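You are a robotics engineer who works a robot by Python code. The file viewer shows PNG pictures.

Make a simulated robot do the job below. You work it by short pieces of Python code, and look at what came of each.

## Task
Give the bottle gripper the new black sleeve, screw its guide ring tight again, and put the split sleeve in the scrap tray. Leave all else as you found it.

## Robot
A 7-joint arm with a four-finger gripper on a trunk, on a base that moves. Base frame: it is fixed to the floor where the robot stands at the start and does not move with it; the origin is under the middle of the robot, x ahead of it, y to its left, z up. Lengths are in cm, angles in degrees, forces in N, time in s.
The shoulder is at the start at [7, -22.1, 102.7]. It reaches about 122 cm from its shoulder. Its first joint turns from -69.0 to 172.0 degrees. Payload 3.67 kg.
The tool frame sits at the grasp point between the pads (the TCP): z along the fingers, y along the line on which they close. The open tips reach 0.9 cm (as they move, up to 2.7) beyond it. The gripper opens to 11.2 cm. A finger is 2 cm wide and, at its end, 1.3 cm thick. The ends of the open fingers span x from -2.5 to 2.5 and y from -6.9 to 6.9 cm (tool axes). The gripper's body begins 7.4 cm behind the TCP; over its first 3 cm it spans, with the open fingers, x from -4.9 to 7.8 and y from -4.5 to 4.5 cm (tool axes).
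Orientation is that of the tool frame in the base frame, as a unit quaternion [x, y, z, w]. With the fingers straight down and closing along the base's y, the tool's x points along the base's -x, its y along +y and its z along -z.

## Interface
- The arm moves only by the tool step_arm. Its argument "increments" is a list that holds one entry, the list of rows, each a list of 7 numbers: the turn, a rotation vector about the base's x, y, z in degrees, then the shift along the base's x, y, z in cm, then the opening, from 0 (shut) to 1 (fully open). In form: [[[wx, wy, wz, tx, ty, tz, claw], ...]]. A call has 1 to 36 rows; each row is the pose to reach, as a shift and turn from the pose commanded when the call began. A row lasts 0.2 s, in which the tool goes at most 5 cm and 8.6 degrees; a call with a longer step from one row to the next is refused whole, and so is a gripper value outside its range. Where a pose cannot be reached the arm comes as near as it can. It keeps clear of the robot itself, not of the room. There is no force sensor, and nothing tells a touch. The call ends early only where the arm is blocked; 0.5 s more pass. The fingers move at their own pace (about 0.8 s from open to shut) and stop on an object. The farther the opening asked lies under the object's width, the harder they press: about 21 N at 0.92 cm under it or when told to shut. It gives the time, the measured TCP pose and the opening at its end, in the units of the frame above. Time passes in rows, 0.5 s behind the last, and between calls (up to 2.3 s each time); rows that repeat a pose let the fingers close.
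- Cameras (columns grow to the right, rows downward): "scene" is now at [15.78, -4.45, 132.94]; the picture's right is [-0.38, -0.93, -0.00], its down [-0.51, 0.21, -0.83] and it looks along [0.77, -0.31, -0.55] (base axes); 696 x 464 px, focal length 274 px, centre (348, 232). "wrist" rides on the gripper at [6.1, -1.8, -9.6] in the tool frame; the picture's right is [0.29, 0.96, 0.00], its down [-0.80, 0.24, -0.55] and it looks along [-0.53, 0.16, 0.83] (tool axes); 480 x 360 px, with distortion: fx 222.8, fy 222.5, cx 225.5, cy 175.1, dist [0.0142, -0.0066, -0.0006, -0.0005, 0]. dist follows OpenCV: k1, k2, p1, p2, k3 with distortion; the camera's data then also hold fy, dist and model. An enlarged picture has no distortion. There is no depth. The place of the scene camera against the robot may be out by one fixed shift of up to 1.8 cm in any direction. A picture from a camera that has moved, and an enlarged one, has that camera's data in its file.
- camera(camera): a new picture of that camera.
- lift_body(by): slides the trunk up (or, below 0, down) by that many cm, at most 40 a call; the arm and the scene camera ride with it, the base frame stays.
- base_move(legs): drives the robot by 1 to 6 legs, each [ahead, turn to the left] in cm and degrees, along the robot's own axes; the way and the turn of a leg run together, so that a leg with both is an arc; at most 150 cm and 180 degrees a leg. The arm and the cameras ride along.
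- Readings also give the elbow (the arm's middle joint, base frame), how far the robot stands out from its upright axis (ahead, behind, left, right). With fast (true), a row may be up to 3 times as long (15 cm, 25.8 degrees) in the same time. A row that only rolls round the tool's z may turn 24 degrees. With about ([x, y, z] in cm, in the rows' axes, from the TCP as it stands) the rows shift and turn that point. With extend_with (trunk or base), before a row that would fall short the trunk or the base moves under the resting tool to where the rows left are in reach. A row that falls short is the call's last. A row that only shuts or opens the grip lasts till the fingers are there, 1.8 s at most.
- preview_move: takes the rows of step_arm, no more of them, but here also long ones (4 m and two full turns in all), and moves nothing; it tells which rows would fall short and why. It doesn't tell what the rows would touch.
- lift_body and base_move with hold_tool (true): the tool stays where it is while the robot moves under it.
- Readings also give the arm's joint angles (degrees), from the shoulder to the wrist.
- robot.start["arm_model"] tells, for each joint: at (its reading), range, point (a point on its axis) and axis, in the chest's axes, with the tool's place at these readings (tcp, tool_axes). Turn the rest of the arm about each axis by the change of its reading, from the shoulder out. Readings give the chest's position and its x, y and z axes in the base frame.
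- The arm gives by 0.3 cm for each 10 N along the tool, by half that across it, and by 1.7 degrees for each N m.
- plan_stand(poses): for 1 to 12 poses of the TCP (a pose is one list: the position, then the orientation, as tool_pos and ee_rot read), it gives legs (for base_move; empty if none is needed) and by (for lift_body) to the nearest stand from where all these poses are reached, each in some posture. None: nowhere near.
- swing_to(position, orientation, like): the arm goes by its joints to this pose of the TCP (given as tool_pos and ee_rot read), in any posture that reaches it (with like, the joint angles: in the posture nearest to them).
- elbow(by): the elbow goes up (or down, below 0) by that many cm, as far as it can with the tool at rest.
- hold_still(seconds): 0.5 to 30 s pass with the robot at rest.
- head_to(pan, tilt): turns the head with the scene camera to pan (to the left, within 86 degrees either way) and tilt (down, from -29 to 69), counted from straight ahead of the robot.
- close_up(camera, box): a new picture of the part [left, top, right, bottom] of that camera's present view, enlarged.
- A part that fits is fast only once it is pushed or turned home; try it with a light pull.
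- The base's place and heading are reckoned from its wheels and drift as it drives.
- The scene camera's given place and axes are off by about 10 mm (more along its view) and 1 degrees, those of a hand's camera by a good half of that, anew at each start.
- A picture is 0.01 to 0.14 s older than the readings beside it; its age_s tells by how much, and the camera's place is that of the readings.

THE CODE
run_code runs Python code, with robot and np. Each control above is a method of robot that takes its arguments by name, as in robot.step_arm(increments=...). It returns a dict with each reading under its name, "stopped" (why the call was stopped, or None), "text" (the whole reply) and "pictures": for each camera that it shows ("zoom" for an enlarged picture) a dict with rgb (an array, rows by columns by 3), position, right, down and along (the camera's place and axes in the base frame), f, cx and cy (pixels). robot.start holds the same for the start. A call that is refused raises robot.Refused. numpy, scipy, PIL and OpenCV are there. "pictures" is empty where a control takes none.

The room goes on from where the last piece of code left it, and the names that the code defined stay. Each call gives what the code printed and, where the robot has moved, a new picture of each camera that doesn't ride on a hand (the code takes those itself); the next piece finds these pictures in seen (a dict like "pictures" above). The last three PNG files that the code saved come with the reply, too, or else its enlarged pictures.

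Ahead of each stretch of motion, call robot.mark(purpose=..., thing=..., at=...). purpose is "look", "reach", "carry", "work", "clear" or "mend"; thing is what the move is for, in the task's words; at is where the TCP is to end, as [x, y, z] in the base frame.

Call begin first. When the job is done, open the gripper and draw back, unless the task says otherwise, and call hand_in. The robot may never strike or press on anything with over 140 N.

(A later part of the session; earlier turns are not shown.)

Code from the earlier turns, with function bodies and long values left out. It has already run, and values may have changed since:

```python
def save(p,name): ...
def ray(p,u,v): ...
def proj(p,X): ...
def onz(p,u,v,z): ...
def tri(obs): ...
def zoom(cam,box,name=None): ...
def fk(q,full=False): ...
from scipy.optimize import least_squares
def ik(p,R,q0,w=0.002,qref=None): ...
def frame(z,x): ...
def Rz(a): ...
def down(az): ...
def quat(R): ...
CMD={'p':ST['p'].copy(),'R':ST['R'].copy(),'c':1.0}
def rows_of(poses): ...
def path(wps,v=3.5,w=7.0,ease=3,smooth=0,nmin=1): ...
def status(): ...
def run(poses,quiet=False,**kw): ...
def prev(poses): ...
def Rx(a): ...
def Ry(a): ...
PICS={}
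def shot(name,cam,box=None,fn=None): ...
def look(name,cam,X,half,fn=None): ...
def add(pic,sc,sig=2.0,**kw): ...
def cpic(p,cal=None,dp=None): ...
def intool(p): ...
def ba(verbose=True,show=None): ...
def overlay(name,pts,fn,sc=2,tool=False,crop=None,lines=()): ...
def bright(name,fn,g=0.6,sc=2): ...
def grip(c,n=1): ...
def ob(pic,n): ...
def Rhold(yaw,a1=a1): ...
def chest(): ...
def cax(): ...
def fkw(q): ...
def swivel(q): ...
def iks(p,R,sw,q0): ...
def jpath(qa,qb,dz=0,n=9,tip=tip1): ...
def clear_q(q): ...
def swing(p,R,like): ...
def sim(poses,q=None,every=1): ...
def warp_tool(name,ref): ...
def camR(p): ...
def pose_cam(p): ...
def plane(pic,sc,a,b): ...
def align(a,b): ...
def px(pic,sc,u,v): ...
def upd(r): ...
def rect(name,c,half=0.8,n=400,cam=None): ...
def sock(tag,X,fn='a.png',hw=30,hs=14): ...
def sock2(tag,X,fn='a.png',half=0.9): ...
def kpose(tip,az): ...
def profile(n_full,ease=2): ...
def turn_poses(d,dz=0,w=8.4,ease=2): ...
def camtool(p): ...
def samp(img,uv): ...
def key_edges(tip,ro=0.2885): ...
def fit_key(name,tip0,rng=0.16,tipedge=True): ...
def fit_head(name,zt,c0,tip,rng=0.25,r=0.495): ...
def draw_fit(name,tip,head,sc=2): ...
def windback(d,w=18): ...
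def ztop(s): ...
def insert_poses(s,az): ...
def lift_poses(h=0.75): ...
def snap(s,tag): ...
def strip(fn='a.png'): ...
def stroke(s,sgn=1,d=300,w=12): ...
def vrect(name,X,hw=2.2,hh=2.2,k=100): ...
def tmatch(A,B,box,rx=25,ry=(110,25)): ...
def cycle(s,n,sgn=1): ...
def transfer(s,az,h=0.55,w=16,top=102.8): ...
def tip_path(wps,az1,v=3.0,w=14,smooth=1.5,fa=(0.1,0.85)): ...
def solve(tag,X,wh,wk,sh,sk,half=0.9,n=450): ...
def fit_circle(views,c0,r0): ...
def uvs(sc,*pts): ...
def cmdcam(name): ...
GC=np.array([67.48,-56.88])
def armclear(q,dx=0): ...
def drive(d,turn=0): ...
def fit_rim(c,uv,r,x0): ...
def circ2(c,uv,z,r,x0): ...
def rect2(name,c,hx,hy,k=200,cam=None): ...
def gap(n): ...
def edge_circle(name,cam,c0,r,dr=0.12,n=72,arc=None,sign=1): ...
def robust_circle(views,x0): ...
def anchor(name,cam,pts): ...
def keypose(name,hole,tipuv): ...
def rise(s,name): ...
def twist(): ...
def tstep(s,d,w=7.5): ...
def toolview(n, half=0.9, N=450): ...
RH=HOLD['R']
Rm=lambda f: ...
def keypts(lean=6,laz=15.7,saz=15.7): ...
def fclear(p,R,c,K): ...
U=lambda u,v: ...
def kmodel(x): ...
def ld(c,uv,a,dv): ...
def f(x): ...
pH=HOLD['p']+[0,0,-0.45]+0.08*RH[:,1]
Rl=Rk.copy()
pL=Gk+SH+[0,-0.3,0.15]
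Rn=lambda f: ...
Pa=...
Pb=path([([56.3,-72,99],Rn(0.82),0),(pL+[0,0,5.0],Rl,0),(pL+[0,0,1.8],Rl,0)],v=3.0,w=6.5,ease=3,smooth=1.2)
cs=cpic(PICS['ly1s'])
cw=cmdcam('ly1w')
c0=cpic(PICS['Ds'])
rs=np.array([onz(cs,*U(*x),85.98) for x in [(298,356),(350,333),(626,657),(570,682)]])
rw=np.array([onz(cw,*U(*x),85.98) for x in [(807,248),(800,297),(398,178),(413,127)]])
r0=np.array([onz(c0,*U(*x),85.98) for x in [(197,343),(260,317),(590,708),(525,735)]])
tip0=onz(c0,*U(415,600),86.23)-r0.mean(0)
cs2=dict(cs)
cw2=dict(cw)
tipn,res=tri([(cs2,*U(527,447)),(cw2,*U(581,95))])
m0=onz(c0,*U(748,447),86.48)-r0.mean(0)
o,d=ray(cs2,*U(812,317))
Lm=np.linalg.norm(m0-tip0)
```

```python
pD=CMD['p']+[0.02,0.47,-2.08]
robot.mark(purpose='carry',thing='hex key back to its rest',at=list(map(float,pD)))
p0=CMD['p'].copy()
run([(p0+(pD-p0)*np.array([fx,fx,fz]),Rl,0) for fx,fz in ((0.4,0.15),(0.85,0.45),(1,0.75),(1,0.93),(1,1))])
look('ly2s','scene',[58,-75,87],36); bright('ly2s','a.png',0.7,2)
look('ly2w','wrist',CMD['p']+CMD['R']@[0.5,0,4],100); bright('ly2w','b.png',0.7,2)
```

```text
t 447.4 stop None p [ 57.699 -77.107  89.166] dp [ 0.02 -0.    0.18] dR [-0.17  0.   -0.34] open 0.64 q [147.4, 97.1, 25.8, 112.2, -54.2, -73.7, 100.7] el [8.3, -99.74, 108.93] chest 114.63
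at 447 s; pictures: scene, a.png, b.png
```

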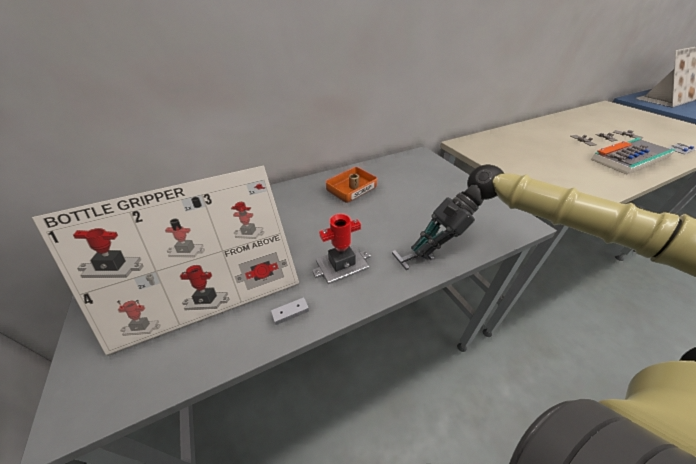

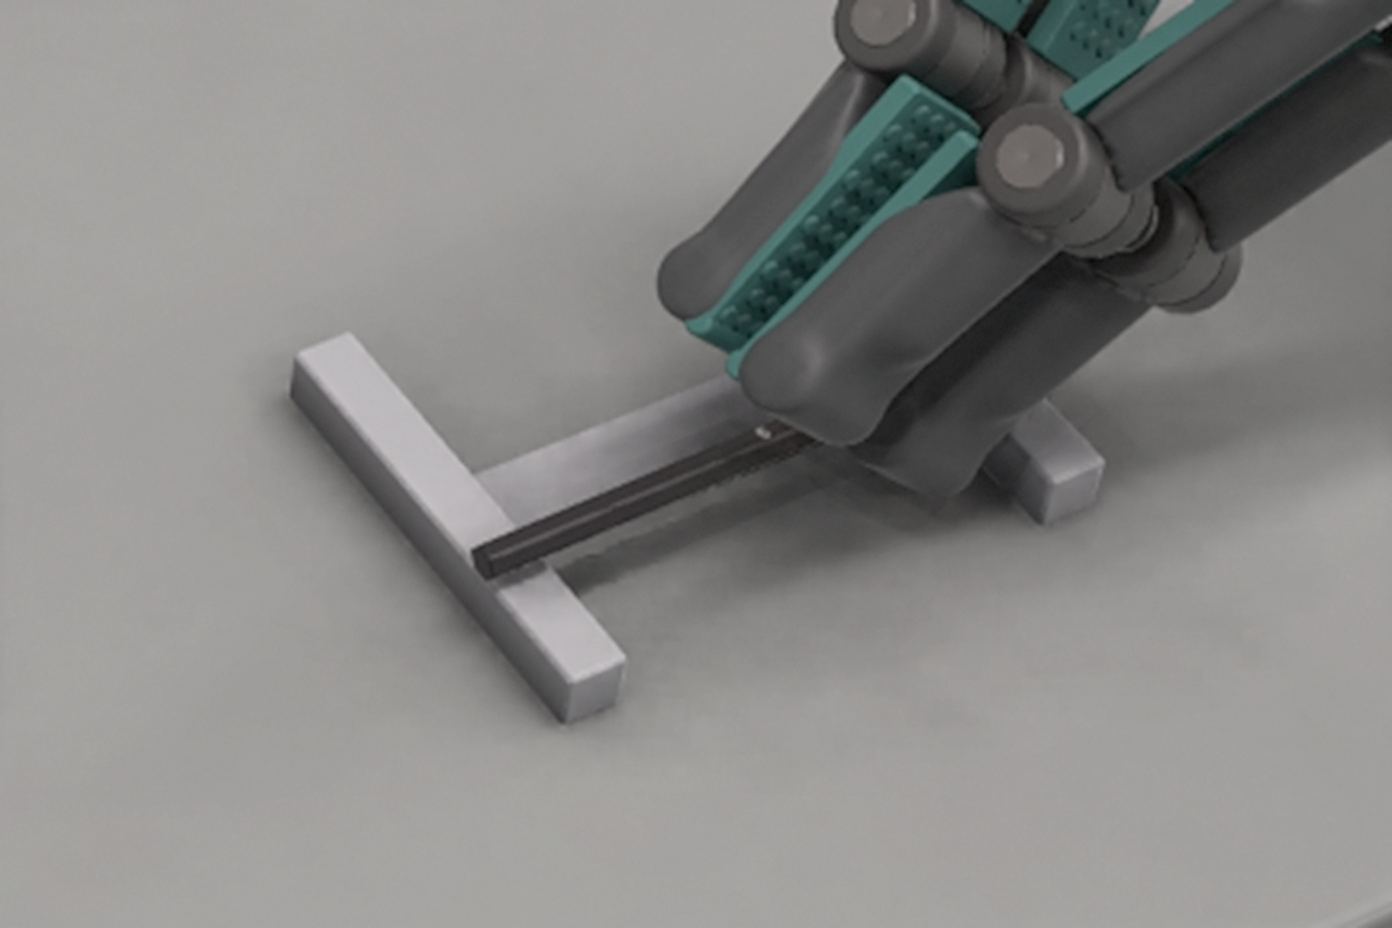

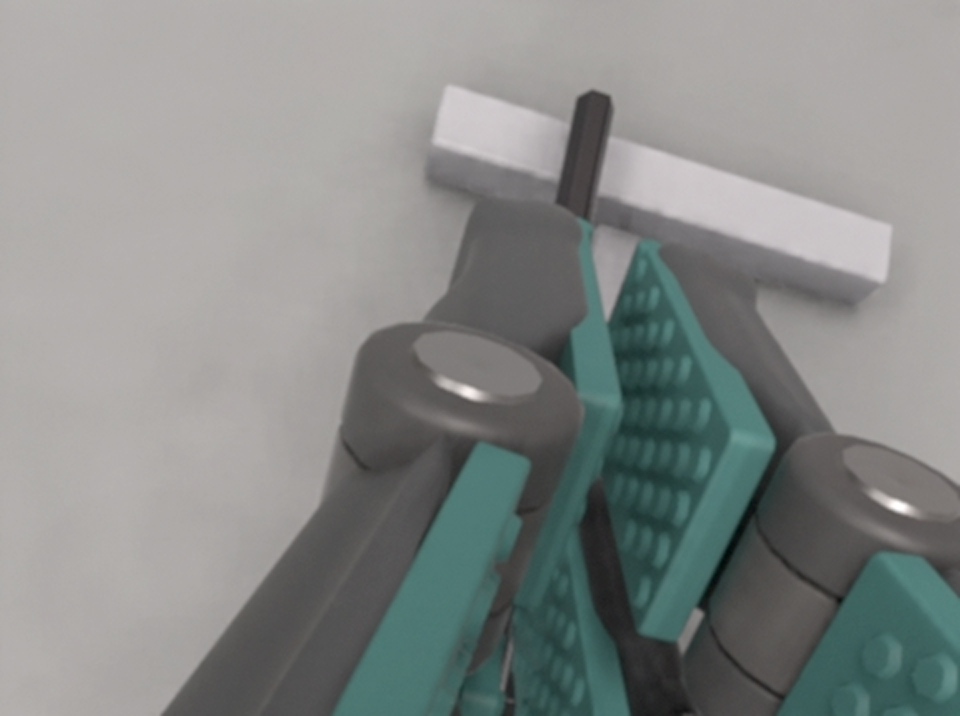

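```python
pE=pD+[-7,-7,17]
robot.mark(purpose='clear',thing='hex key on its rest',at=list(map(float,pE)))
P1=[(pD,Rl,0.15),(pD,Rl,0.15)]
CMD['c']=0.15
P2=path([(pD+[0,-1.0,3.5],Rl,0.17),(pE,Rl,1.0)],v=3.0,ease=3,smooth=1.0); CMD['c']=0.0
run(P1+P2)
look('end1','scene',[58,-75,86],30); bright('end1','a.png',0.8,1)
look('end2','scene',np.r_[GC,99],28,'b.png')
look('end3','scene',[97.3,-80.3,87],36,'c.png')
```

```text
t 450.4 stop None p [ 50.625 -84.148 106.077] dp [-0.05 -0.04  0.09] dR [ 0.08 -0.02 -0.36] open 11.22 q [147.3, 105.8, 52.6, 111.2, -51.1, -99.4, 112.1] el [4.0, -98.11, 104.12] chest 114.82
at 450 s; pictures: scene, a.png, b.png, c.png
```

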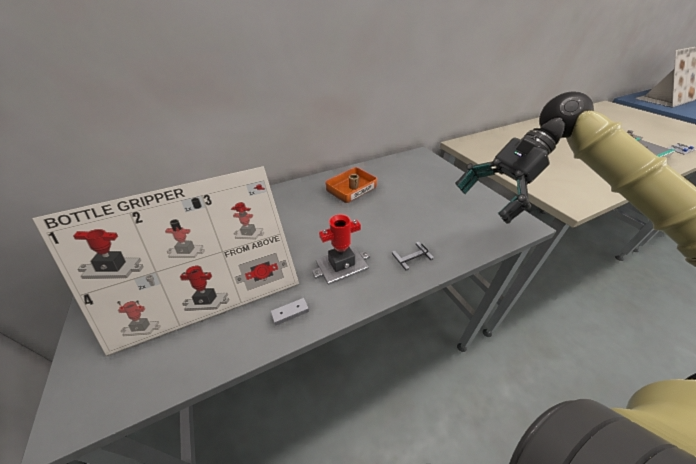

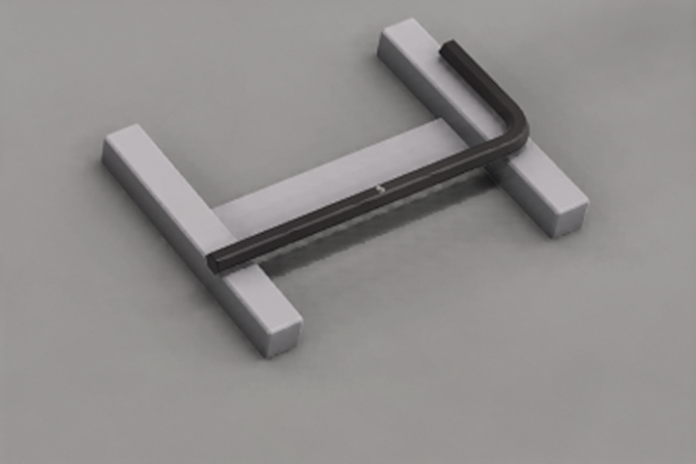

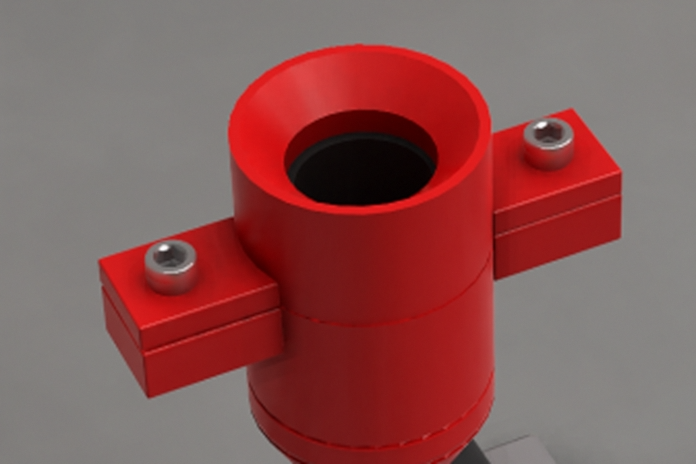

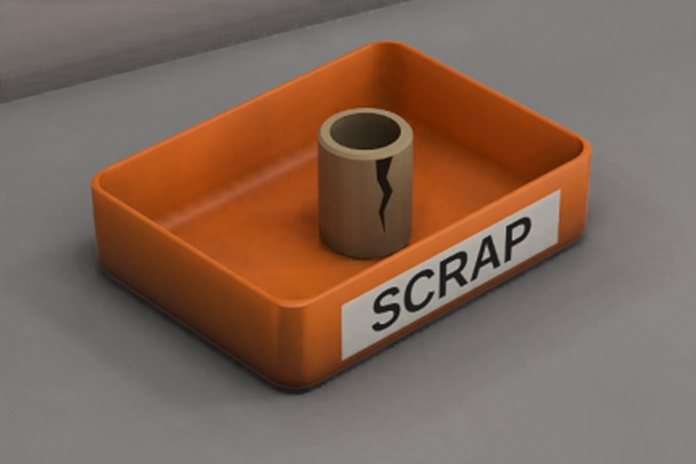

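```python
shot('endf','wrist'); bright('endf','a.png',0.8,2)
look('endw','wrist',np.r_[GC,98],45); bright('endw','b.png',0.75,2)
look('ends','scene',[0,0,0] if False else [66,-50,90],110,'c.png')
```

```text
at 450 s; pictures: a.png, b.png, c.png
```

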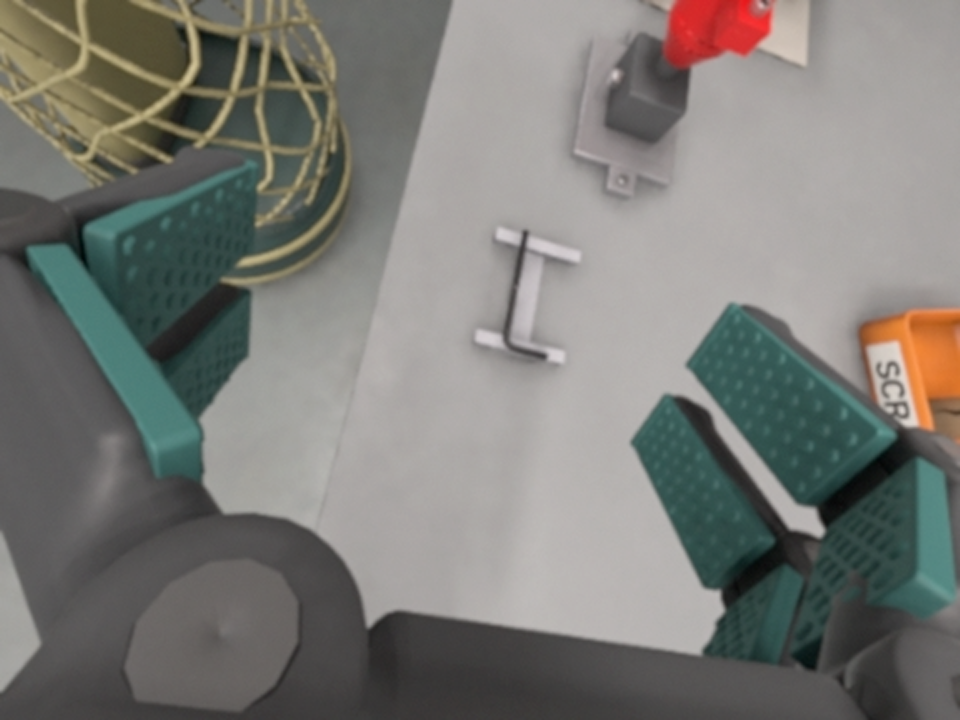

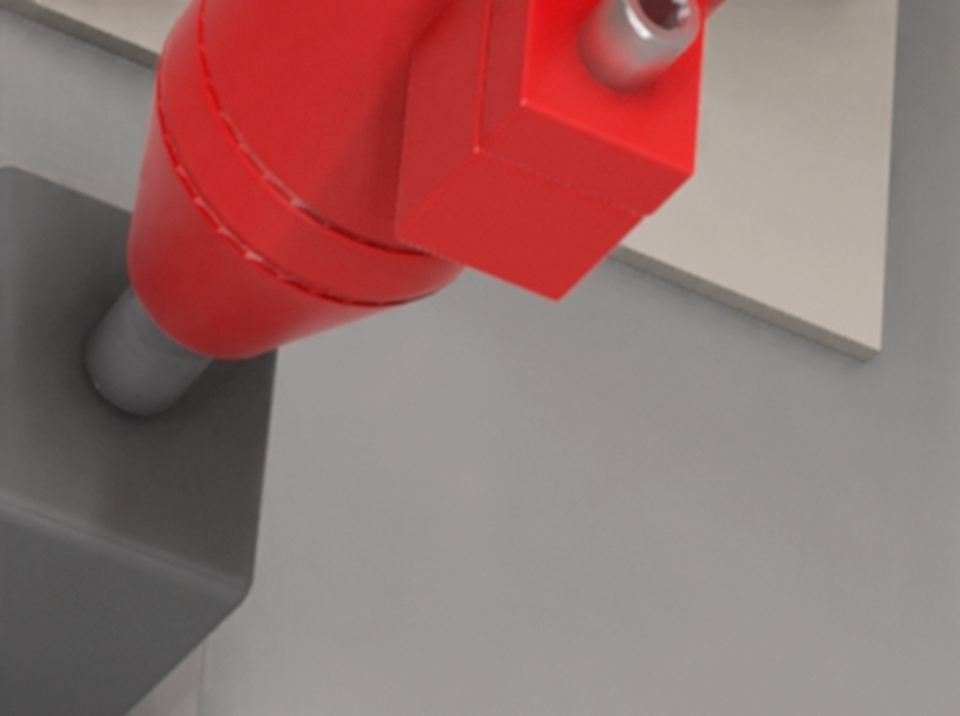

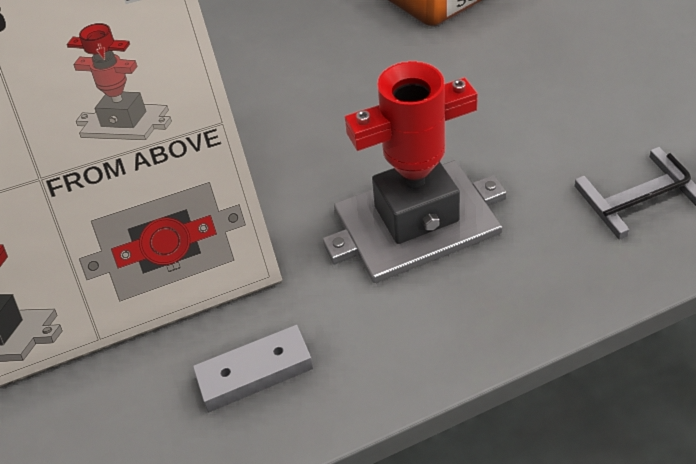

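Request:
hand_in()

```text
Handed in.
```

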